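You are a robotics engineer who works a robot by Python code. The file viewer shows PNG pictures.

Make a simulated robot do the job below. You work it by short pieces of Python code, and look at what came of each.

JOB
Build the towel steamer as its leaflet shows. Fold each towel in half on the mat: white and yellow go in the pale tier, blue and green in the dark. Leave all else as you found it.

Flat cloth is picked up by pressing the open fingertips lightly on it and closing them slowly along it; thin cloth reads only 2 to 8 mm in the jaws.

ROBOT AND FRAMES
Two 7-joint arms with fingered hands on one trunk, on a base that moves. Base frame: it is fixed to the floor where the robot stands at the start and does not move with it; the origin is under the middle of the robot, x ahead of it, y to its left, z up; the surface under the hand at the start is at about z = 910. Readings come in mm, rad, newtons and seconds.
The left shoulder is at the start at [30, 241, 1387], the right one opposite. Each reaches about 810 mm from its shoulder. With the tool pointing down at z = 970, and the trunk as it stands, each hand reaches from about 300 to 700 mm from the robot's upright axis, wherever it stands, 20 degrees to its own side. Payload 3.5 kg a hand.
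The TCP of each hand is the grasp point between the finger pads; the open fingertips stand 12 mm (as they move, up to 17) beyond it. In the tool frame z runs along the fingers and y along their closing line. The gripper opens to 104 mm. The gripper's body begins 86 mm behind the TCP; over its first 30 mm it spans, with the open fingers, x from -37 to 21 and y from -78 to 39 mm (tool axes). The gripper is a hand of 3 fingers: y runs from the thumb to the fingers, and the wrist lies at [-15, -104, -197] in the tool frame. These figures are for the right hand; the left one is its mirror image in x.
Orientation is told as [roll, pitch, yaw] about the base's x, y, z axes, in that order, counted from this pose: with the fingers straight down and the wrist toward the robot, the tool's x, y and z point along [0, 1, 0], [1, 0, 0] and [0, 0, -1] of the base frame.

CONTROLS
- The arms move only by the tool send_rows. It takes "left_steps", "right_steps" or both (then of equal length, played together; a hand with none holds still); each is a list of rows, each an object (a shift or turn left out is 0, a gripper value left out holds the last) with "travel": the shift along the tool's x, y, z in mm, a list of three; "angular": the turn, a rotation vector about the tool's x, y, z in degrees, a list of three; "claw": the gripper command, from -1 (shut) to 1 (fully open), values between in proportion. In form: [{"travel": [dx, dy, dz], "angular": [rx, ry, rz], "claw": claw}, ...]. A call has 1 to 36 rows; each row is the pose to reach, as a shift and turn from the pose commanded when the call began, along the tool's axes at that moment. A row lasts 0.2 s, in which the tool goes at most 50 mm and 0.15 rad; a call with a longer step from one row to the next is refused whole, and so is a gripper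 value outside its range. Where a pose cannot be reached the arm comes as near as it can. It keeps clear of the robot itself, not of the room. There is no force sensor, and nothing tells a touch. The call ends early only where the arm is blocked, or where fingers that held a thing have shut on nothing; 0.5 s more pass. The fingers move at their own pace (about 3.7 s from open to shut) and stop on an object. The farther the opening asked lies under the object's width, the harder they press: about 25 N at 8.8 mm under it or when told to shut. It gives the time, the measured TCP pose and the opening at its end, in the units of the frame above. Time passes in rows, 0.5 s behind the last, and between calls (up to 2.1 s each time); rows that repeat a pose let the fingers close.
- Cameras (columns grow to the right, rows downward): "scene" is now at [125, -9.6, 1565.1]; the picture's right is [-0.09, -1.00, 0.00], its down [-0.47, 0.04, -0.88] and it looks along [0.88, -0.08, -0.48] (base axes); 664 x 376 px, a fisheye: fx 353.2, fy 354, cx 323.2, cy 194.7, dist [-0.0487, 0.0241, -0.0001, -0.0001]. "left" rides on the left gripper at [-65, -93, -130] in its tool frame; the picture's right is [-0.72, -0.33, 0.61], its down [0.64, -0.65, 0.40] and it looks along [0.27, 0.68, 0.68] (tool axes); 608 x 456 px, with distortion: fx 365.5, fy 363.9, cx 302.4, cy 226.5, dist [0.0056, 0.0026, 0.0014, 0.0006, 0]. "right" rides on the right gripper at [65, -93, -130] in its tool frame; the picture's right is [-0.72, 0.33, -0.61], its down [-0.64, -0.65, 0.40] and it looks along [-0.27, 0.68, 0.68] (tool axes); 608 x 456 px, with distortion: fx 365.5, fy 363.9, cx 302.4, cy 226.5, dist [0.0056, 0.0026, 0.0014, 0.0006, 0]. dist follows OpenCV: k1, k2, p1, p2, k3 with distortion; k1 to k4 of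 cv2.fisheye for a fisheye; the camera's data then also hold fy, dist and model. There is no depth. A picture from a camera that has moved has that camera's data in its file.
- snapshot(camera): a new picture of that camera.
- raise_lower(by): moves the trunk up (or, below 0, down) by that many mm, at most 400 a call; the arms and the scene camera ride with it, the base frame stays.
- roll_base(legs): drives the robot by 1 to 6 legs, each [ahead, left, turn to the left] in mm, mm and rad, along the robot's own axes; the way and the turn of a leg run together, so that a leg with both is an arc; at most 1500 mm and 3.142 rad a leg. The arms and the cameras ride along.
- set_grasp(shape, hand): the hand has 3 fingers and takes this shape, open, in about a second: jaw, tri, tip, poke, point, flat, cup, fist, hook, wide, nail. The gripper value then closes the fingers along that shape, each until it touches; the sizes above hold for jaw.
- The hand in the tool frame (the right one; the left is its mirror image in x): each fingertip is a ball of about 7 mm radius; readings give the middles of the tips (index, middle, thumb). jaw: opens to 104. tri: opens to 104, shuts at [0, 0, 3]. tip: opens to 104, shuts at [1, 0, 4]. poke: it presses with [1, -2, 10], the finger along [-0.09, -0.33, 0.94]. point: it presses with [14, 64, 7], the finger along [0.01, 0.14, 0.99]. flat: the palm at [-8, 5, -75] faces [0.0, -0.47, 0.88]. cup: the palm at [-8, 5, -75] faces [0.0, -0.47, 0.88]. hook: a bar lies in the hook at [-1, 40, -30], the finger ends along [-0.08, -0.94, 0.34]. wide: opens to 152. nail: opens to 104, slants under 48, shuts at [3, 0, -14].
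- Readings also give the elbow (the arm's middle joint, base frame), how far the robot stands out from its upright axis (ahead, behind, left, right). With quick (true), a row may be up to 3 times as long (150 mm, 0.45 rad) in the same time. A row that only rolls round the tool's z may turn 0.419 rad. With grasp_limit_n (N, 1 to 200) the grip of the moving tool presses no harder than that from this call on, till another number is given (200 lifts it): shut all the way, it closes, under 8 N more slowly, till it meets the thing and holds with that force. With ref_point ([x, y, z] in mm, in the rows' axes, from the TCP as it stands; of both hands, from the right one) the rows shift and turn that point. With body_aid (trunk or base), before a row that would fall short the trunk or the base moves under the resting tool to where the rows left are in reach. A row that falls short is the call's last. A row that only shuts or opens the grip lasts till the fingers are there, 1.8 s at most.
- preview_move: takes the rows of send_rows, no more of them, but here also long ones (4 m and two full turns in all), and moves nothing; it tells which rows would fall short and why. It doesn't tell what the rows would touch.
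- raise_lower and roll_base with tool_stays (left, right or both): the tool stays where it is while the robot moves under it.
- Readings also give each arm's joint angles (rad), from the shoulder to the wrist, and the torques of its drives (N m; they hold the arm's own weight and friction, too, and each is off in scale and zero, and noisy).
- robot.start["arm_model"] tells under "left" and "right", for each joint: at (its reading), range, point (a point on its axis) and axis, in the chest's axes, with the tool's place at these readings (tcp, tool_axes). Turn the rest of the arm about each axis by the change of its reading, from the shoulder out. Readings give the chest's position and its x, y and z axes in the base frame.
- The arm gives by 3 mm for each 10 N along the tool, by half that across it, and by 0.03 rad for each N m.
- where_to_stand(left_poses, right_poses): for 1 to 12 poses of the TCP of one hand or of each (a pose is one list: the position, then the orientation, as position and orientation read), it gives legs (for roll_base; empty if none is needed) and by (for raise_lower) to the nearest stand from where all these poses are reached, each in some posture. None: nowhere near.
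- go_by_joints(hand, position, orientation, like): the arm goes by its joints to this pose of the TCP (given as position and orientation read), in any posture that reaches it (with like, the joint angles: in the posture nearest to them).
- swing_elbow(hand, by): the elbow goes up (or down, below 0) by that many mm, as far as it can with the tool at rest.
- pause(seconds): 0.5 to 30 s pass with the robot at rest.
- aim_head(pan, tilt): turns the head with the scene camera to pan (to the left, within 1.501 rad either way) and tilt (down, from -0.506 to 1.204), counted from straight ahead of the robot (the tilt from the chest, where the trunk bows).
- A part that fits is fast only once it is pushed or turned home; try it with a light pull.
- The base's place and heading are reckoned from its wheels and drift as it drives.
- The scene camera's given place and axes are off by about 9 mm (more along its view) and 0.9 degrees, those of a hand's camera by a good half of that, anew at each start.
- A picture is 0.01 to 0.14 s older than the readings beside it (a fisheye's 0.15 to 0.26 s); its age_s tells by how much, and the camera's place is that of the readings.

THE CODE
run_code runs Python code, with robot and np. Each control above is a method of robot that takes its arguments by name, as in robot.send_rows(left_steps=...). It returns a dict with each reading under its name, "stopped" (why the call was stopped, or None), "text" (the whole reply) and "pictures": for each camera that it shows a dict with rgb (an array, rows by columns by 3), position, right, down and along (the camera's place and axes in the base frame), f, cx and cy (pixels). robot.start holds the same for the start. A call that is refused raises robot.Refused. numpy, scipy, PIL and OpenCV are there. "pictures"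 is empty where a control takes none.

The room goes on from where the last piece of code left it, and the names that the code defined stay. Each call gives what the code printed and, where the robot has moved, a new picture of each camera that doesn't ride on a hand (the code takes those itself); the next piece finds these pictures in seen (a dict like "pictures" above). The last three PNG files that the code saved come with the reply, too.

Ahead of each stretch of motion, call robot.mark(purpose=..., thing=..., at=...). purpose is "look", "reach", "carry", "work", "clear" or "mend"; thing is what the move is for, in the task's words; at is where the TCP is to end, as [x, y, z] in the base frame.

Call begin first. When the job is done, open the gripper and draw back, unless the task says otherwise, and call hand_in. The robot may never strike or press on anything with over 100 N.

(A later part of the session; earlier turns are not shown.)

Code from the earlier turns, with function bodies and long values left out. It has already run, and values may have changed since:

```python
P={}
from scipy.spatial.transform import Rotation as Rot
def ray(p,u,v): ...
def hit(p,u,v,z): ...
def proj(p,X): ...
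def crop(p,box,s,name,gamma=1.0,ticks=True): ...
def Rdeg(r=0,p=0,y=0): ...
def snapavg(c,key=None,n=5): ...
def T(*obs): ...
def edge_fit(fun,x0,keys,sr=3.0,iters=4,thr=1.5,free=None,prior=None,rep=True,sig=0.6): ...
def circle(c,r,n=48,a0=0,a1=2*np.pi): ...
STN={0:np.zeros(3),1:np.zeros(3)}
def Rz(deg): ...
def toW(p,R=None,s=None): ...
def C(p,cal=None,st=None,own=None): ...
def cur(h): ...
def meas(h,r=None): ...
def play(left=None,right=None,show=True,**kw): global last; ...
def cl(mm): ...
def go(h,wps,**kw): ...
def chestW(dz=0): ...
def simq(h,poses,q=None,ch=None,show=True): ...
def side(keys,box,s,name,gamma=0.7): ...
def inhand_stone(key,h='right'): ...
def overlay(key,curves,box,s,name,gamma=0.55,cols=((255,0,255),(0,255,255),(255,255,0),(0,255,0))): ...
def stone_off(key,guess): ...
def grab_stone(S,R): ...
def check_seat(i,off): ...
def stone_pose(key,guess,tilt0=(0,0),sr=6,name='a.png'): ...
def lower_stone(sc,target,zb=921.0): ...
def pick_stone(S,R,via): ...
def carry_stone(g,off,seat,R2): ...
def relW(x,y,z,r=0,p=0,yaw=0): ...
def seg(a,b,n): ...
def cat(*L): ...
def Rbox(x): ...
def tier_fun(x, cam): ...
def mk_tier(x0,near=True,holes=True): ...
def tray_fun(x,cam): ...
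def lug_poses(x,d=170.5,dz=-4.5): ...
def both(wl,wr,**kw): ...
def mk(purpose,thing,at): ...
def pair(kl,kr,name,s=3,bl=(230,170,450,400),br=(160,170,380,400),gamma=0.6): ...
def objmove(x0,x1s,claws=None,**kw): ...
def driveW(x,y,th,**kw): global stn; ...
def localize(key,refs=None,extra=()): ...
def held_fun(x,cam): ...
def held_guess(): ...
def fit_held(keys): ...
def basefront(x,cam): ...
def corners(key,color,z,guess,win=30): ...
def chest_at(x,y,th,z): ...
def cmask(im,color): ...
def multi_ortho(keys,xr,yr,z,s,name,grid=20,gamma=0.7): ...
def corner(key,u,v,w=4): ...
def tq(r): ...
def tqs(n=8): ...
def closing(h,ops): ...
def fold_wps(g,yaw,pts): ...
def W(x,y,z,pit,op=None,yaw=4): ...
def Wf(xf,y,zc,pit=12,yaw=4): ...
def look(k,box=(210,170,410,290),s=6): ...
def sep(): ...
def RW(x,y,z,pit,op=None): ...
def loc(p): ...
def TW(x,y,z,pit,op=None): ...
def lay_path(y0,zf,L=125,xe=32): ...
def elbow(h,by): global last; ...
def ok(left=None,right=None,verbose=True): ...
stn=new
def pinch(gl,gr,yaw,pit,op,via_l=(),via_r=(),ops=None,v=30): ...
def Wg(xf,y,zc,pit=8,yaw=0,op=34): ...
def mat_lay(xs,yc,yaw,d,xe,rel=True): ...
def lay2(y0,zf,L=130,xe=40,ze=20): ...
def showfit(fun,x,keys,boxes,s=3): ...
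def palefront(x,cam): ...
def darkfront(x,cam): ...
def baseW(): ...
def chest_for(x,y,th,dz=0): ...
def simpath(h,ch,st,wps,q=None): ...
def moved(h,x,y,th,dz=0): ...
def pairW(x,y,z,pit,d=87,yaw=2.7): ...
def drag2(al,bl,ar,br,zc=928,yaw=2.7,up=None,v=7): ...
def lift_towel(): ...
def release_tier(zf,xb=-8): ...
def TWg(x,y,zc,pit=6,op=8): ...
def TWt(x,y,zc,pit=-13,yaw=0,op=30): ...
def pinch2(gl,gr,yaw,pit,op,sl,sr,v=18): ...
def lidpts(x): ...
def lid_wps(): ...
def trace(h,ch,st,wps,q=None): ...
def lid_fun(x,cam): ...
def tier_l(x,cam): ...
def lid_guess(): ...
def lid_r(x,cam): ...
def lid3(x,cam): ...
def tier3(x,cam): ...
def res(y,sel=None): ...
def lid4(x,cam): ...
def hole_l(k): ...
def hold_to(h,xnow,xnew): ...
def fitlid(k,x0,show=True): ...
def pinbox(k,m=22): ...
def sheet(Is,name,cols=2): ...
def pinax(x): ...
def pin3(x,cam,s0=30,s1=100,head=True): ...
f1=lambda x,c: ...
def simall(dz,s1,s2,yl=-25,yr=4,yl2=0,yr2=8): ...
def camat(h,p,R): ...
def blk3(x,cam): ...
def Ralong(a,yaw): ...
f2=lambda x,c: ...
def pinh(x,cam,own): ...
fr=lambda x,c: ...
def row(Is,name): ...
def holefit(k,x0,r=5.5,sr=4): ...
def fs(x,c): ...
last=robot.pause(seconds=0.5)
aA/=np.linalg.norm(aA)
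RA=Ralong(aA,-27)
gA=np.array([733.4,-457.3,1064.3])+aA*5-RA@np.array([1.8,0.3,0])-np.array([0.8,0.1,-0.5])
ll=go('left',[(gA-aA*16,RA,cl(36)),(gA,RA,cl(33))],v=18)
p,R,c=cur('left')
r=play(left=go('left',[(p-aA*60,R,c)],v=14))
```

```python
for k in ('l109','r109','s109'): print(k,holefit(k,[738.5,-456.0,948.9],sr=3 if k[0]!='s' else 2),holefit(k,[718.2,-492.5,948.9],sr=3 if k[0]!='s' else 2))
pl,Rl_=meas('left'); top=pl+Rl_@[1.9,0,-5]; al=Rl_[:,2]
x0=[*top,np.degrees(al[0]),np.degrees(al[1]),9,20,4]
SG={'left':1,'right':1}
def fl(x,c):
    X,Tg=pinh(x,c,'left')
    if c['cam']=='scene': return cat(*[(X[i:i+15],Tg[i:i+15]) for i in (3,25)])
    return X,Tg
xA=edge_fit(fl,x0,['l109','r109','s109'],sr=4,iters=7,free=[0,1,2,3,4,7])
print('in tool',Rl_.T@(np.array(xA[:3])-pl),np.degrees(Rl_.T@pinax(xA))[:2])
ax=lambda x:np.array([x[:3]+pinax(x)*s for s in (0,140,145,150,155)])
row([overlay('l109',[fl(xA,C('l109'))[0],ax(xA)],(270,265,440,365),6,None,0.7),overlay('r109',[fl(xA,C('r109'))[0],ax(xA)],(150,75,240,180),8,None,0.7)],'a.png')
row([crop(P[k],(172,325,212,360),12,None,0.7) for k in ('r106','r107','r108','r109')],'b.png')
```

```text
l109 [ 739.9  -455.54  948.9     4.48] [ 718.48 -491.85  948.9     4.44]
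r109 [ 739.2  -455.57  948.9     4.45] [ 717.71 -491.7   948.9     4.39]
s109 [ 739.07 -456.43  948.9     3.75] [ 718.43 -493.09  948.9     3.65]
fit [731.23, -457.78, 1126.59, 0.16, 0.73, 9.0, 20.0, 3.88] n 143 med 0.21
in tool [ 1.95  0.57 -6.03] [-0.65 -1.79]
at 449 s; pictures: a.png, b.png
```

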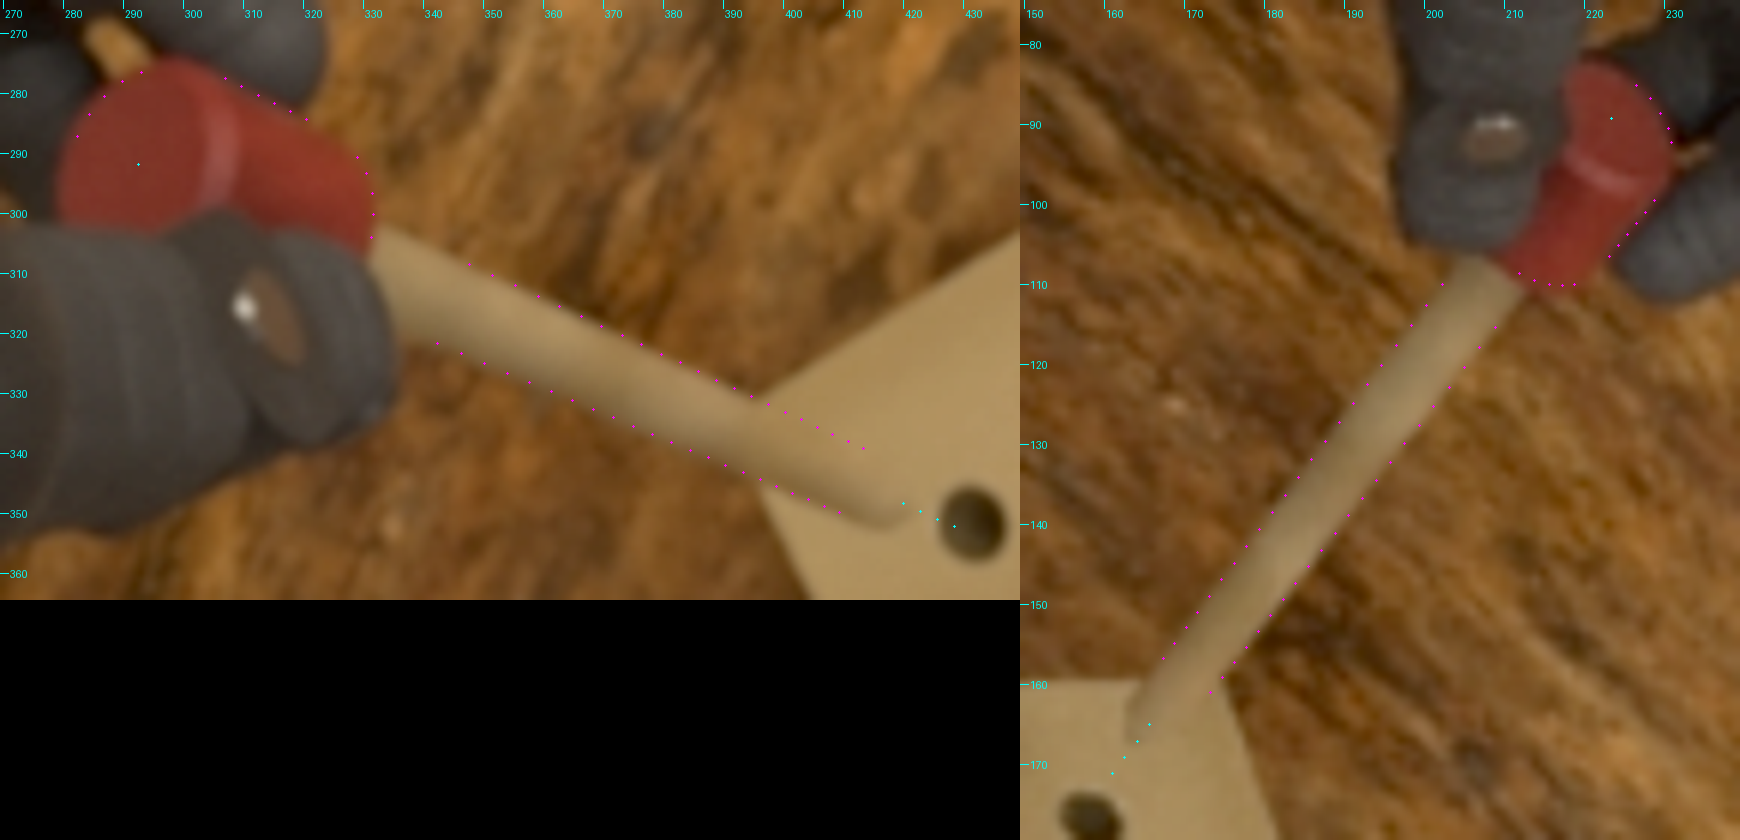

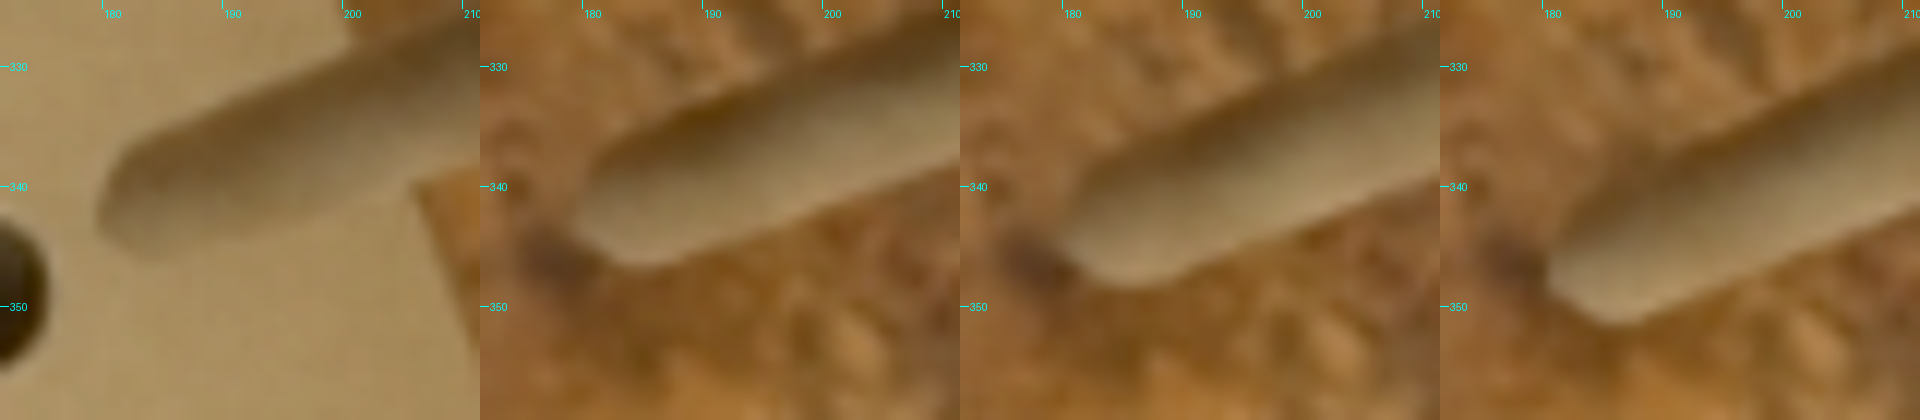

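```python
mk('carry','left pin',[532,-246,1222])
ll=go('left',[W(700,-415,1185,0,None,-20),W(532,-246,1222,0,None,-2)],blend=1.0)
ok(ll,None)
r=play(left=ll)
bx,by,bh=baseW()
hR=np.array([402.3,-376.6,1055])+Rz(3.95)@[0,-169.1,0]; hL=np.array([402.3,-376.6,1055])+Rz(3.95)@[0,169.1,0]
d=hR[:2]-cur('right')[0][:2]; print(hR,hL,d,cur('left')[0][:2]+d)
mk('carry','pins',[hR[0],hR[1],1222])
r=driveW(bx+d[0],by+d[1],bh)
print(r['stopped'])
look('110',(130,150,450,340),4)
localize('s110')
print(baseW(),meas('left')[0],meas('right')[0])
```

```text
left elbow wall gap 412 min z 1281
t 452.1 stopped: None
  left W [ 532.09 -246.37 1222.2 ] [-0.1  0.1 -2.1] open 8.0 elbow [256.1, -61.0, 1292.0] q [0.522, 0.805, -0.492, 2.281, 0.656, -1.627, 0.724]
[ 413.95 -545.3  1055.  ] [ 390.65 -207.9  1055.  ] [-142.05   38.7 ] [ 389.95 -207.3 ]
t 454.0 stopped: None
  left W [ 394.06 -207.73 1222.1 ] [-0.1  0.1 -2.2] open 8.0 elbow [118.0, -19.0, 1292.0] q [0.524, 0.803, -0.494, 2.279, 0.656, -1.628, 0.723]
  right W [ 418.48 -545.5  1221.  ] [0.2 0.2 5.8] open 11.5 elbow [247.0, -833.0, 1304.0] q [0.867, 0.525, -0.984, 2.201, 0.492, -1.819, 1.124]
  base [-8.4, -474.7, 0.051] chest [-7.1, -474.2, 1470.7]
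None
s110-s2 n=193 0.03; s110-s3 n=129 0.03; s110-s4 n=77 0.03; s110-s5 n=77 0.04; s110-r1 n=130 0.04; s110-r2 n=81 0.04; 
stn {17: [1.66, 16.64, 1.19]} own {'s110': [-0.0, -0.21, -0.3, -0.11, -0.02, 0.02]}
(np.float64(-4.5638215729000535), np.float64(-467.57597833926417), np.float64(4.11426165139911)) [ 391.   -206.99 1222.1 ] [ 415.43 -544.75 1221.  ]
at 454 s; pictures: scene, a.png, b.png
```

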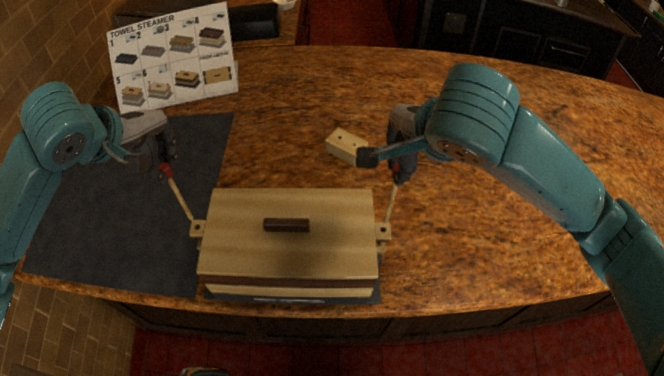

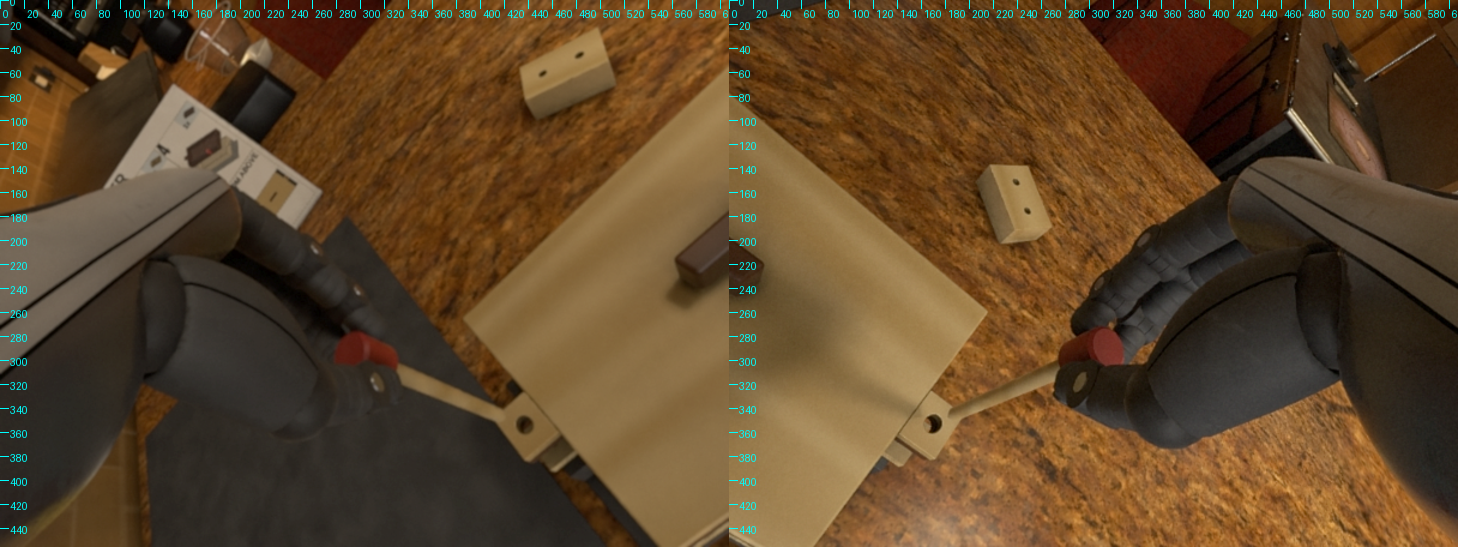

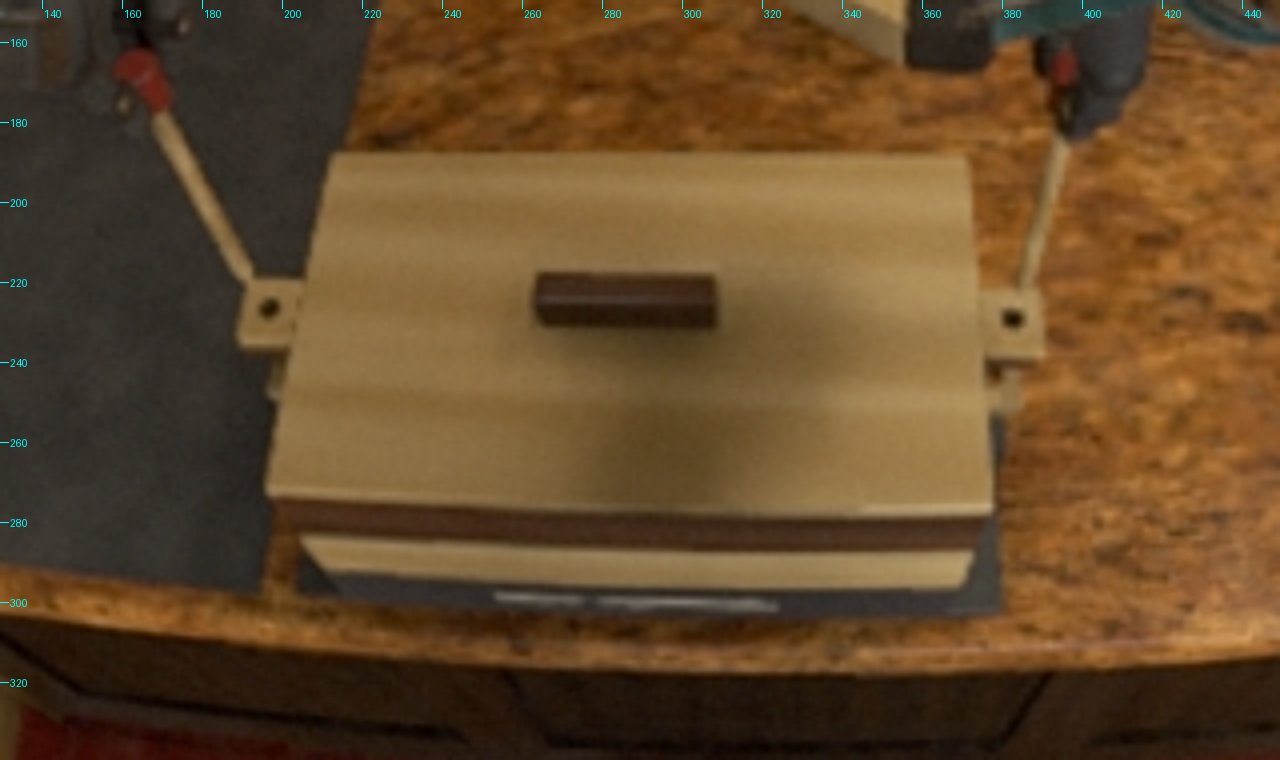

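```python
def lug3(x,cam,sg):
    """x: hole centre xyz, yaw; lug of the lid at side sg(+1 left)"""
    Q=Rz(x[3]); L=[circle([0,0,0],x[4],20),seg([16,-sg*10,0],[16,sg*11,0],7),seg([-13,sg*14,0],[13,sg*14,0],8),seg([25,-sg*14,1],[84,-sg*14,1],14),seg([90,-sg*20,1],[90,-sg*110,1],18)]
    X,Tg=cat(*L); return X@Q.T+x[:3],Tg@Q.T
HL=edge_fit(lambda x,c:lug3(x,c,1),[*hL,3.95,5.5],['l110'],sr=5,iters=7,free=[0,1,3,4])
HR=edge_fit(lambda x,c:lug3(x,c,-1),[*hR,3.95,5.5],['r110'],sr=5,iters=7,free=[0,1,3,4])
for k,h in (('l110',hL),('r110',hR),('s110',hL),('s110',hR)): print(k,holefit(k,h,sr=3))
print('with scene'); 
edge_fit(lambda x,c:lug3(x,c,1),HL,['l110','s110'],sr=3,iters=6); edge_fit(lambda x,c:lug3(x,c,-1),HR,['r110','s110'],sr=3,iters=6)
row([overlay('l110',[lug3(HL,C('l110'),1)[0]],(395,315,480,400),11,None,0.7),overlay('r110',[lug3(HR,C('r110'),-1)[0]],(130,315,215,400),11,None,0.7)],'a.png')
```

```text
fit [387.78, -207.45, 1055.0, 3.74, 5.42] n 65 med 0.3
fit [411.77, -546.11, 1055.0, 4.47, 5.71] n 66 med 0.17
l110 [ 387.54 -207.38 1055.      5.47]
r110 [ 411.68 -546.07 1055.      5.74]
s110 [ 391.36 -208.35 1055.      4.44]
s110 [ 415.47 -546.8  1055.      4.03]
with scene
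fit [387.13, -207.79, 1056.83, 3.51, 5.41] n 128 med 0.57
fit [411.6, -546.09, 1055.56, 4.51, 5.68] n 126 med 0.4
at 454 s; pictures: a.png
```

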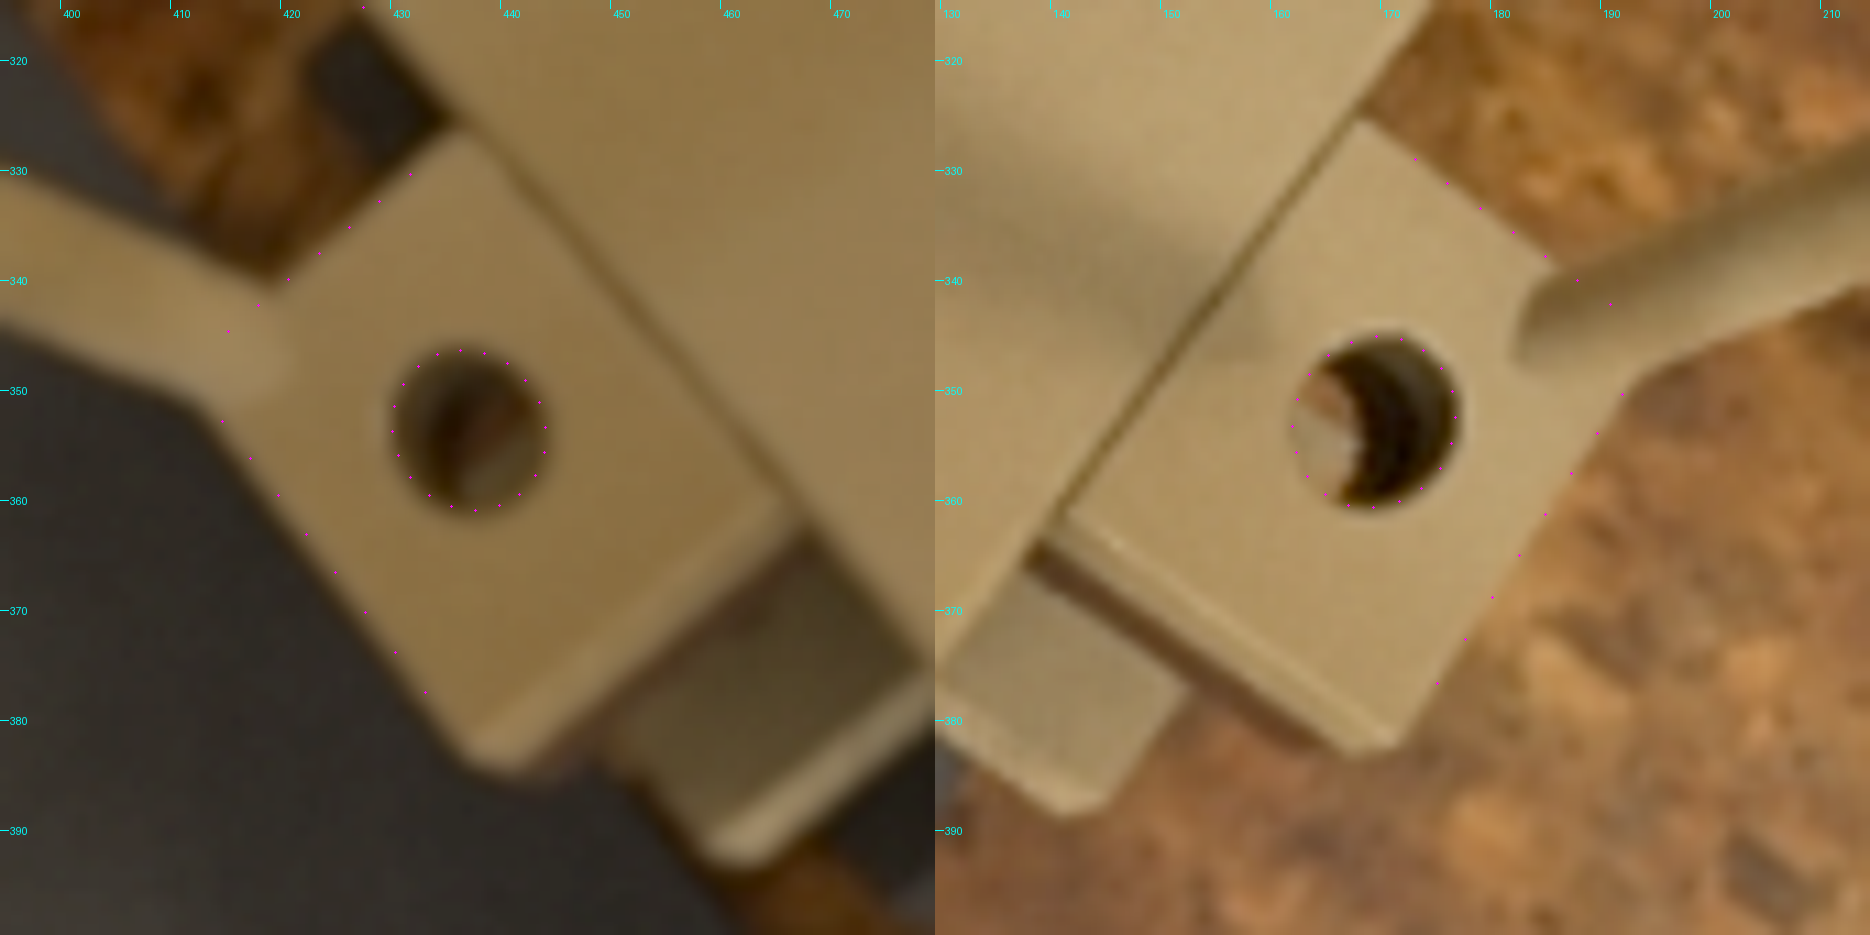

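```python
look('111',(130,150,450,340),4)
localize('s111',extra=['l111','r111'])
HL=edge_fit(lambda x,c:lug3(x,c,1),[*hL,3.95,5.5],['l111'],sr=5,iters=7,free=[0,1,3,4])
HR=edge_fit(lambda x,c:lug3(x,c,-1),[*hR,3.95,5.5],['r111'],sr=5,iters=7,free=[0,1,3,4])
for k,h in (('l111',hL),('r111',hR),('s111',hL),('s111',hR)): print(k,holefit(k,h,sr=3))
print(P['l111'].get('own'),P['l111'].keys(),P['l111']['tool'] if 'tool' in P['l111'] else None)
row([crop(P['l111'],(395,325,455,375),14,None,0.7),crop(P['r111'],(150,325,210,375),14,None,0.7)],'a.png')
row([crop(P['s111'],(150,150,210,240),10,None,0.7),crop(P['s111'],(360,150,420,240),10,None,0.7)],'b.png')
```

```text
s111-s2 n=192 0.03; s111-s3 n=128 0.03; s111-s4 n=77 0.03; s111-s5 n=77 0.05; s111-r1 n=130 0.03; s111-r2 n=82 0.04; l111-s111 n=136 0.03; l111-s2 n=124 0.03; l111-s3 n=133 0.03; l111-s4 n=90 0.03; r111-s111 n=154 0.04; r111-s2 n=112 0.03; r111-s3 n=112 0.03; r111-s4 n=94 0.03; 
stn {17: [4.02, 15.85, 1.17]} own {'s111': [-0.26, 1.24, -1.62, -0.09, 0.02, 0.03], 'l111': [0.44, -0.54, 0.57, -0.02, 0.03, 0.01], 'r111': [-0.18, -0.51, 0.85, -0.0, -0.03, 0.01]}
fit [390.78, -208.77, 1055.0, 3.7, 5.44] n 65 med 0.3
fit [414.82, -546.64, 1055.0, 4.49, 5.72] n 66 med 0.16
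l111 [ 390.56 -208.73 1055.      5.47]
r111 [ 414.77 -546.6  1055.      5.73]
s111 [ 391.55 -208.43 1055.      4.36]
s111 [ 415.61 -547.1  1055.      4.03]
[ 0.44 -0.54  0.57 -0.02  0.03  0.01] dict_keys(['position', 'right', 'down', 'along', 'f', 'cx', 'cy', 'fy', 'dist', 'model', 'age_s', 'rgb', 'cam', 'stn', 'tool', 'base', 'own']) {'left': (array([ 392.5, -222.4, 1222.1]), array([[ 0.06,  1.  , -0.  ],
       [ 1.  , -0.06, -0.  ],
       [-0.  , -0.  , -1.  ]])), 'right': (array([ 409.9, -560.6, 1221. ]), array([[-0.08,  1.  , -0.  ],
       [ 1.  ,  0.08,  0.  ],
       [ 0.  , -0.  , -1.  ]]))}
at 454 s; pictures: a.png, b.png
```

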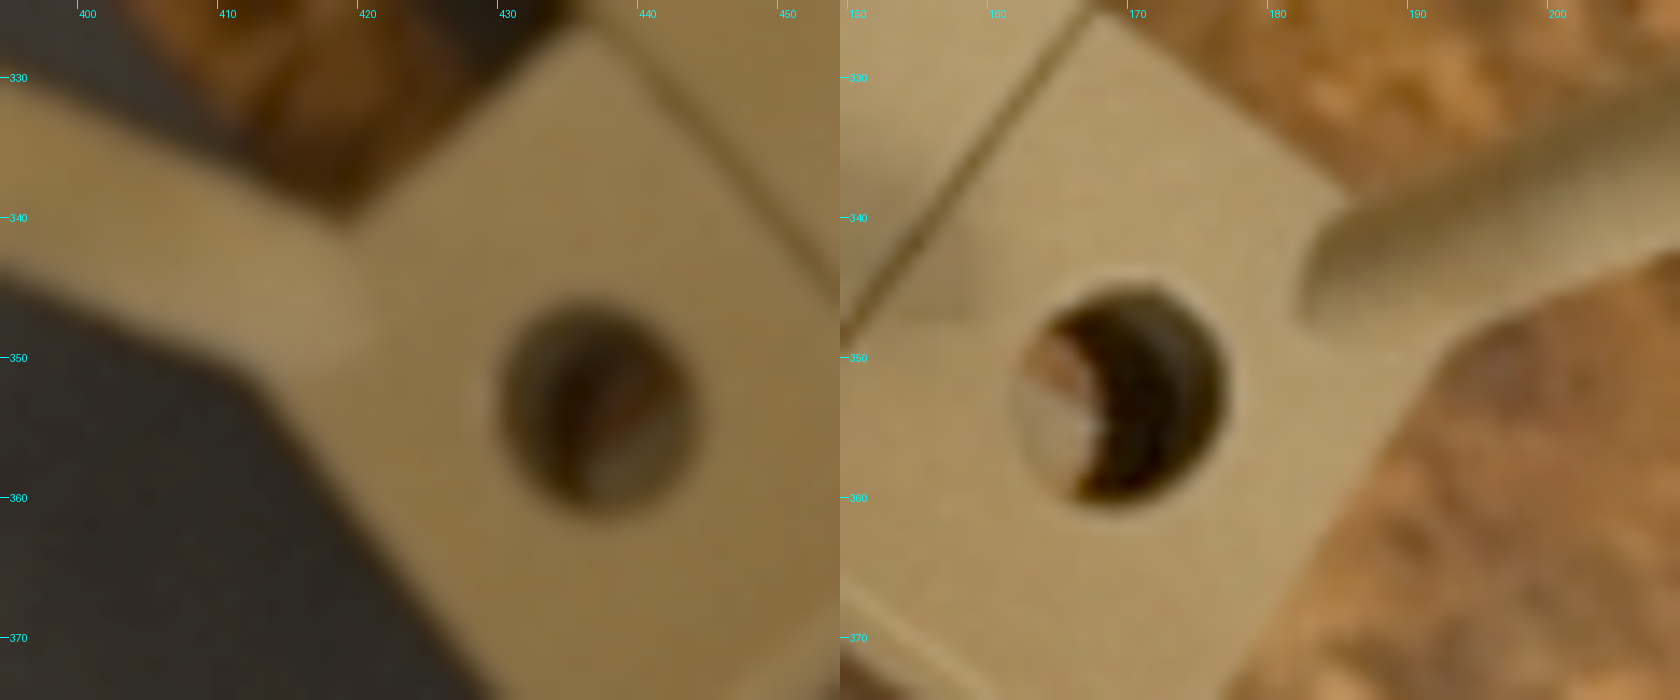

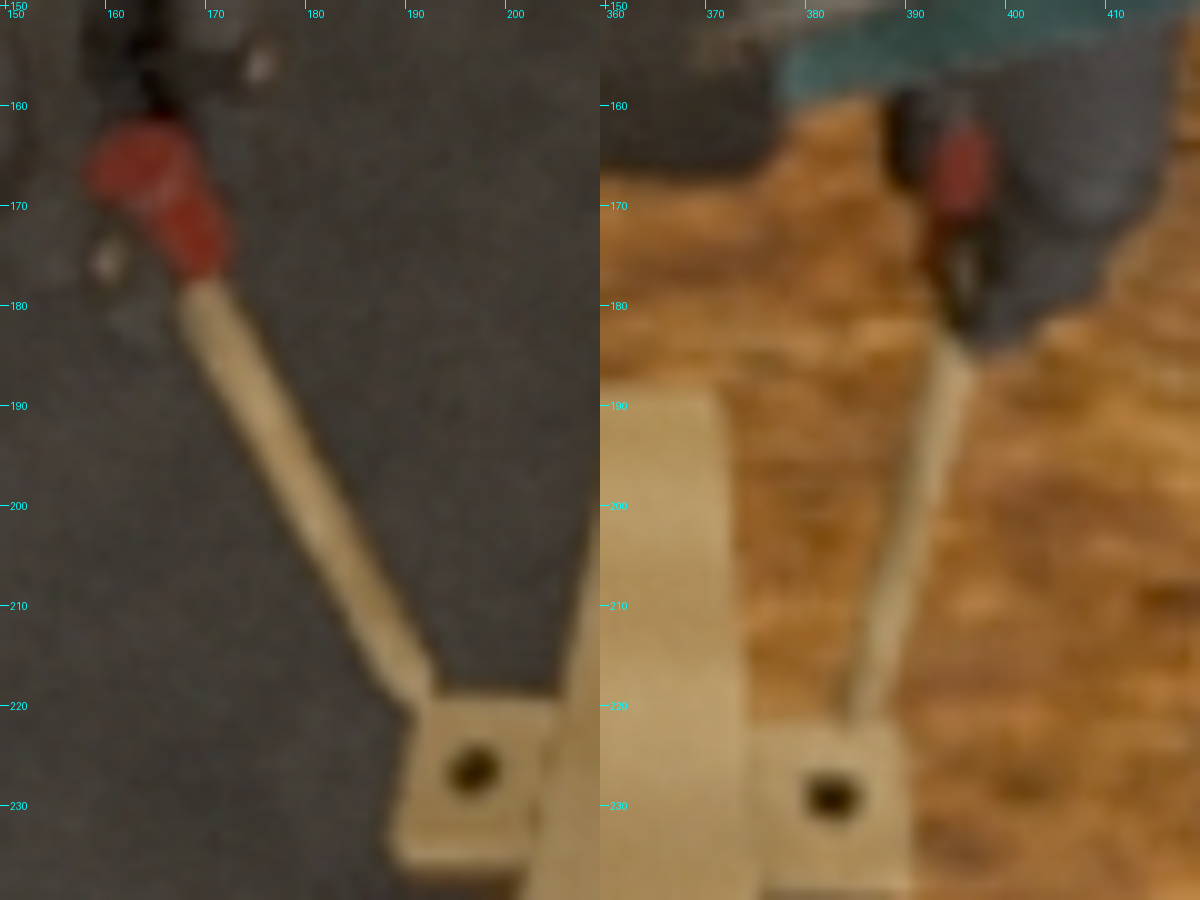

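```python
def toolpose(k,h): p,R=P[k]['tool'][h]; return toW(p,R,STN[P[k]['stn']])
def C0(k): return C(k,own=np.zeros(6))
def tip_tool(k,h,uv,top,L):
    c=C0(k); p,R=toolpose(k,h); o=R.T@(c['position']-p); d=R.T@ray(c,*uv); d/=np.linalg.norm(d); w=o-np.array(top)
    b=w@d; t=-b+np.sqrt(b*b-(w@w-L*L)); return o+t*d
for k,h,uv,top,k2,uv2 in (('l108','left',(398.0,337.2),[1.95,0.57,-6],'l109',(420.8,348.3)),('r105','right',(202.6,334.2),[-1.9,0.25,-5.9],'r106',(180.8,342.5))):
    X=hit(C0(k),*uv,948.9); p,R=toolpose(k,h); Xt=R.T@(X-p); a=Xt-top; a/=np.linalg.norm(a); print(k,'hole in tool',Xt,np.degrees(a[:2]))
    for L in (144,148,152): t=tip_tool(k2,h,uv2,top,L); print('  L',L,t,np.degrees((t-top)[:2]/L))
def corr(k,uvh,Xh):
    return np.array(proj(C(k),np.array([Xh]))[0])-np.array(uvh)
def trip(k1,uv1,k2,uv2,Xh,r=5):
    out=[]
    for k,uv in ((k1,uv1),(k2,uv2)):
        h=holefit(k,Xh,r,sr=3); d=proj(C(k),np.array([Xh]))[0]-proj(C(k),np.array([h[:3]]))[0]; out.append((k,uv[0]+d[0],uv[1]+d[1]))
    return T(*out)
for a,h,top in ((('l106',(444.5,153.6),'r106',(180.8,342.5),[717.7,-492.3,948.9]),'right',[-1.9,.25,-5.9]),(('l109',(420.8,348.3),'r109',(163.6,166.4),[739.9,-455.5,948.9]),'left',[1.95,.57,-6])):
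    X,e=trip(*a); p,R=toolpose(a[0],h); t=R.T@(X-p); print(h,t,np.linalg.norm(t-top),e)
row([crop(P['l108'],(378,320,418,355),14,None,0.7),crop(P['r105'],(183,317,223,352),14,None,0.7)],'a.png')
def enh(k,box,s):
    a=P[k]['rgb'][box[1]:box[3],box[0]:box[2]].astype(float); lo,hi=np.percentile(a.reshape(-1,3),[35,99.5],axis=0); b=P[k]['rgb'].astype(float)
    return crop({'rgb':np.clip((b-lo)/(hi-lo)*230+15,0,255).astype(np.uint8)},box,s,None)
row([enh('l109',(400,332,440,362),14),enh('l111',(400,332,440,362),14),enh('r111',(170,332,210,362),14)],'b.png')
```

```text
l108 hole in tool [  3.36   2.69 111.33] [0.69 1.03]
  L 144 [  0.83  -2.59 137.96] [-0.45 -1.26]
  L 148 [  1.86  -1.17 141.99] [-0.03 -0.67]
  L 152 [  2.89   0.23 146.  ] [ 0.35 -0.13]
r105 hole in tool [  0.04   0.2  109.54] [ 0.96 -0.02]
  L 144 [  2.44  -2.09 138.02] [ 1.73 -0.93]
  L 148 [  1.44  -0.64 142.06] [ 1.29 -0.34]
  L 152 [  0.44   0.8  146.08] [0.88 0.21]
right [  2.09  -1.24 139.8 ] 145.76144317772182 [0.2, 0.2]
left [  1.92  -2.33 140.33] 146.35830194550658 [0.7, 0.7]
at 454 s; pictures: a.png, b.png
```

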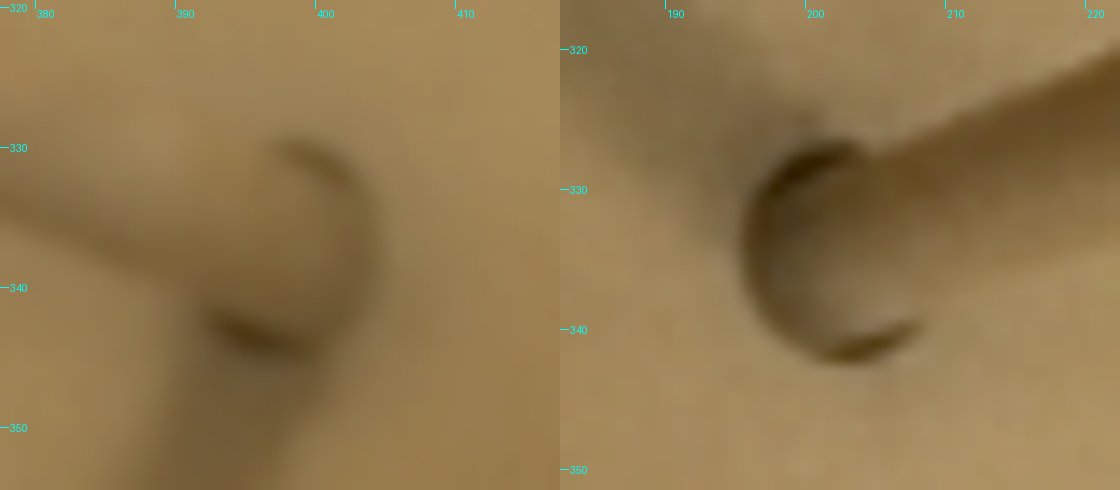

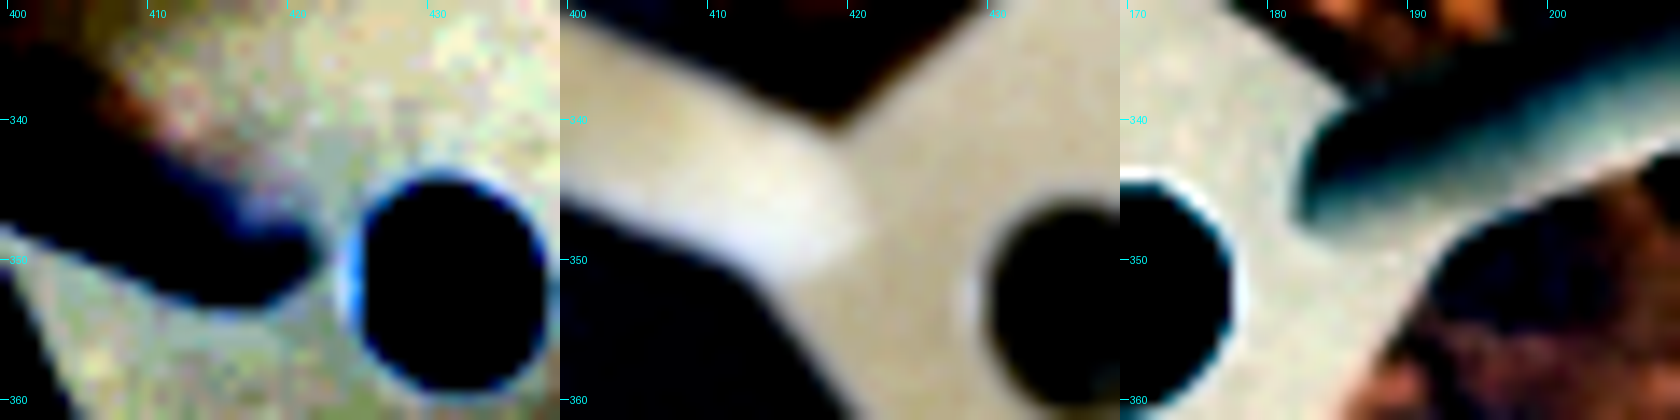

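```python
LP=148
TOP={'left':np.array([1.95,0.57,-6]),'right':np.array([-1.9,0.25,-5.9])}
def hole0(k,sg,x0):
    own=P[k].get('own',None); P[k]['own']=np.zeros(6)
    import io,contextlib
    with contextlib.redirect_stdout(io.StringIO()): h=holefit(k,x0,sr=3)
    if own is not None: P[k]['own']=own
    return h[:3]
H={'left':hole0('l111',1,hL),'right':hole0('r111',-1,hR)}
TIP={'left':tip_tool('l111','left',(420.3,348.2),TOP['left'],LP),'right':tip_tool('r111','right',(183.3,346.7),TOP['right'],LP)}
print(H,TIP)
YAW={'left':-2,'right':6}
def pinpose(h,ztip,off=(0,0)):
    a=TIP[h]-TOP[h]; a/=np.linalg.norm(a)
    v=np.cross(a,[0,0,1.]); Rt=Rot.from_rotvec(v).as_matrix()   # turns a onto tool z
    R=Rdeg(0,0,YAW[h])@Rt
    return np.array([H[h][0]+off[0],H[h][1]+off[1],ztip])-R@TIP[h],R
ERR={}
for h in H:
    pm,Rm=meas(h); pc,Rcm,_=cur(h); ERR[h]=(pm+Rm@TIP[h])-(pc+Rcm@TIP[h]); print(h,'tip now',pm+Rm@TIP[h],'err',ERR[h],pinpose(h,1059)[0])
```

```text
{'left': array([ 389.93, -208.15, 1055.  ]), 'right': array([ 413.98, -546.86, 1055.  ])} {'left': array([  2.44,  -1.27, 141.99]), 'right': array([ -2.01,  -2.04, 142.08])}
left tip now [ 391.94 -205.55 1080.11] err [0. 0. 0.] [ 389.37 -210.1  1201.  ]
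right tip now [ 415.27 -547.23 1078.92] err [0. 0. 0.] [ 413.62 -544.98 1201.1 ]
at 454 s; pictures: none, as the robot has not moved
```

```python
pl,Rl_=pinpose('left',1059); pr,Rr_=pinpose('right',1059)
mk('carry','pins',pr)
ll,rr=both([(pl,Rl_,None)],[(pr,Rr_,None)],v=14)
ok(ll,rr)
r=play(ll,rr)
def pinlook(k):
    snapavg('right','r'+k,3); snapavg('left','l'+k,3); snapavg('scene','s'+k,3)
    row([crop(P['l'+k],(370,300,470,390),9,None,0.7),crop(P['r'+k],(140,300,240,390),9,None,0.7)],'a.png')
    row([crop(P['s'+k],(150,150,230,280),8,None,0.7),crop(P['s'+k],(350,150,430,280),8,None,0.7)],'b.png')
pinlook('112')
for h in H:
    pm,Rm=meas(h); print(h,'tip',pm+Rm@TIP[h],'H',H[h],'hole now',hole0(h[0]+'112',1,H[h]))
```

```text
left elbow wall gap 361 min z 1285
right elbow min z 1295 end [ 252. -826. 1295.]
t 455.2 stopped: None
  left W [ 388.64 -209.46 1201.1 ] [-0.1 -0.4 -2.2] open 8.0 elbow [105.0, -18.0, 1285.0] q [0.456, 0.812, -0.51, 2.283, 0.595, -1.566, 0.731]
  right W [ 412.6  -544.54 1201.6 ] [ 0.1 -0.9  5.8] open 11.5 elbow [237.0, -837.0, 1295.0] q [0.82, 0.539, -1.021, 2.208, 0.422, -1.775, 1.138]
left tip [ 388.45 -207.29 1059.1 ] H [ 389.93 -208.15 1055.  ] hole now [ 390.4  -207.94 1055.  ]
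right tip [ 413.01 -546.23 1059.5 ] H [ 413.98 -546.86 1055.  ] hole now [ 414.76 -547.25 1055.  ]
at 455 s; pictures: scene, a.png, b.png
```

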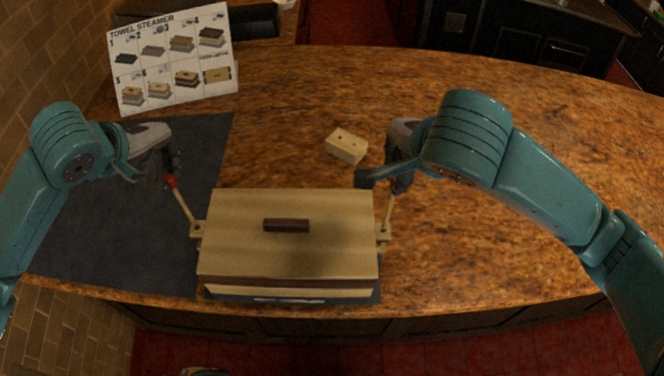

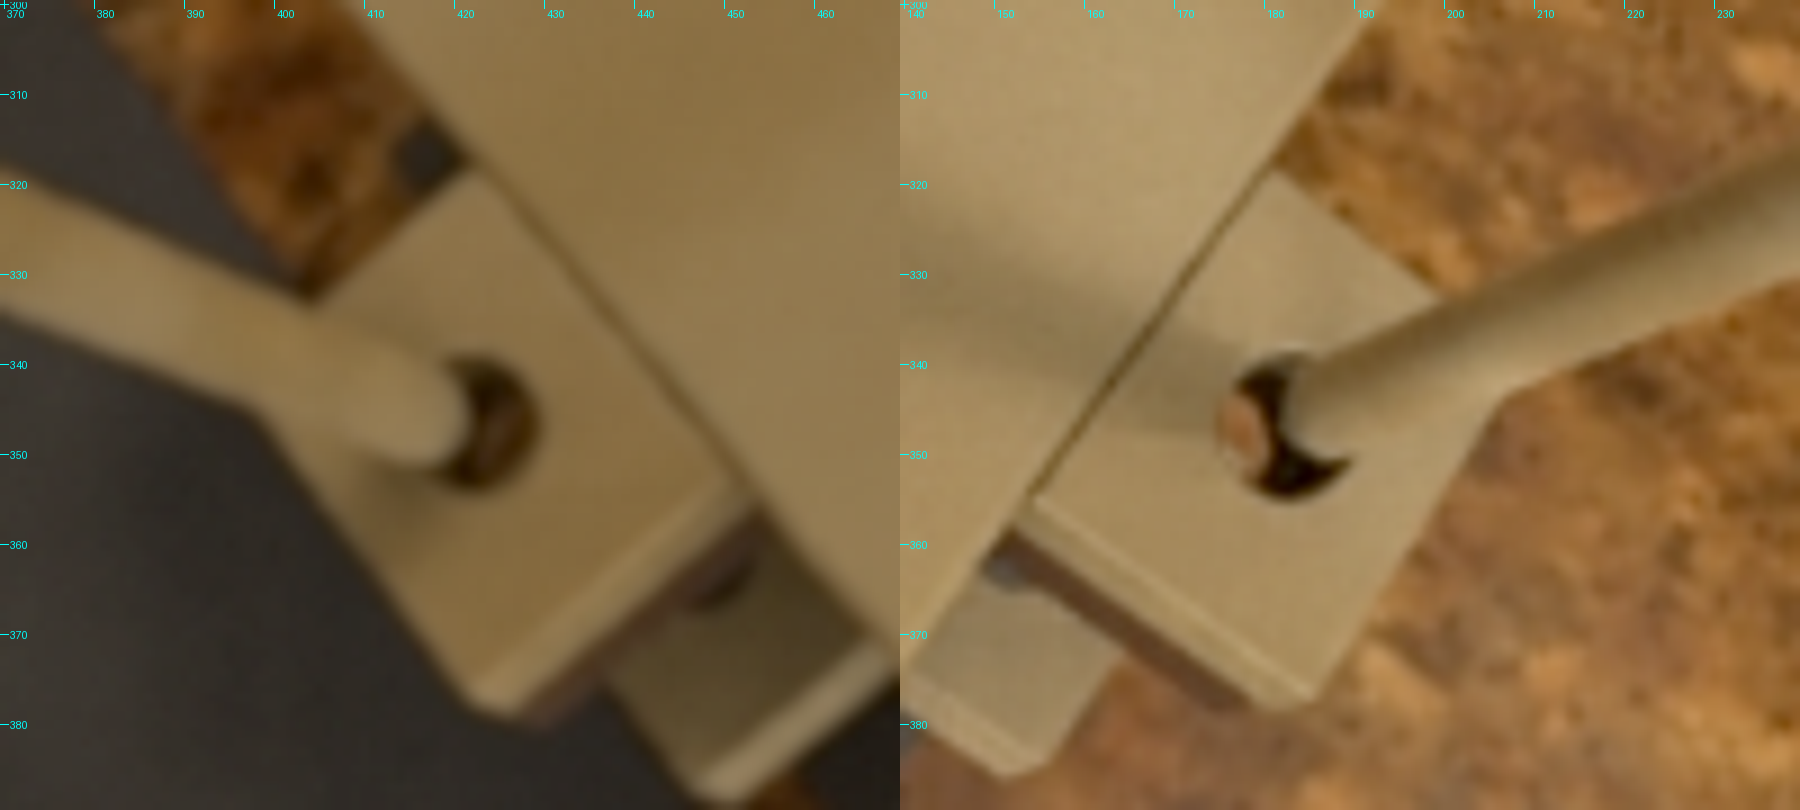

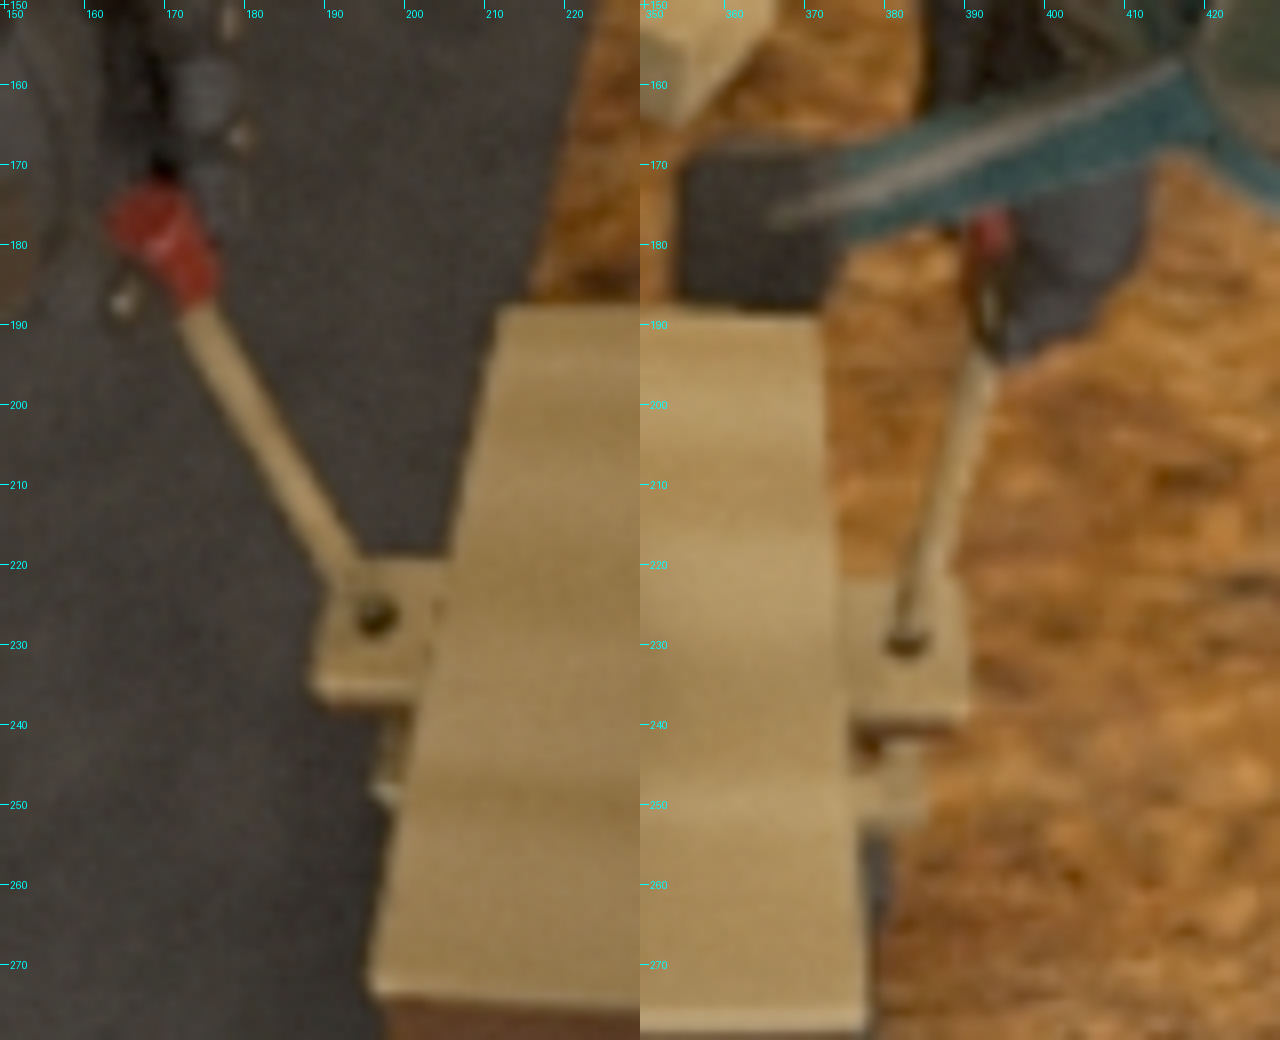

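```python
print('pale holes',hit(C0('l112'),446.8,360.8,1003),hit(C0('r112'),153,358.5,1003))
OFF={'left':np.array([1.6,-0.7]),'right':np.array([1.4,-0.8])}
def pw(h,z): p,R=pinpose(h,z,OFF[h]); return (p,R,None)
mk('work','pins',pw('right',1015)[0])
def seq(h,zs): 
    c=cur(h)[2]; return [(pw(h,z)[0],pw(h,z)[1],c) for z in zs]
zs=[1058,1055.5,1052,1047,1041,1034,1026,1019,1015]
r=play(seq('left',zs),seq('right',zs)); tq(r)
pinlook('113')
for h in H:
    pm,Rm=meas(h); print(h,'tip',pm+Rm@TIP[h],'H',H[h],last[h+'_fingertips'])
pair('l113','r113','c.png',4,(260,250,480,400),(130,250,350,400),0.7)
```

```text
pale holes [ 388.2  -206.61 1003.  ] [ 412.01 -544.36 1003.  ]
t 457.3 stopped: None
  left W [ 389.37 -211.05 1157.5 ] [-0.1 -0.4 -2.3] open 8.0 elbow [88.0, -21.0, 1272.0] q [0.363, 0.803, -0.55, 2.225, 0.497, -1.442, 0.724]
  right W [ 413.92 -545.51 1157.6 ] [ 0.1 -0.8  5.8] open 11.5 elbow [220.0, -842.0, 1279.0] q [0.738, 0.56, -1.072, 2.152, 0.328, -1.656, 1.141]
  tq [8.56, 4.7, 5.35, 2.6, -0.44, 0.57, 0.0] [8.62, 0.66, 3.73, 3.65, -0.64, 0.25, 0.02]
left tip [ 389.19 -208.88 1015.5 ] H [ 389.93 -208.15 1055.  ] [[-4.9, 11.5, 4.3], [11.6, 10.7, 4.1], [0.6, -13.0, 3.6]]
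right tip [ 414.04 -547.23 1015.5 ] H [ 413.98 -546.86 1055.  ] [[5.6, 11.2, 4.0], [-10.3, 9.0, 4.2], [0.8, -14.7, 1.8]]
at 457 s; pictures: scene, a.png, b.png, c.png
```

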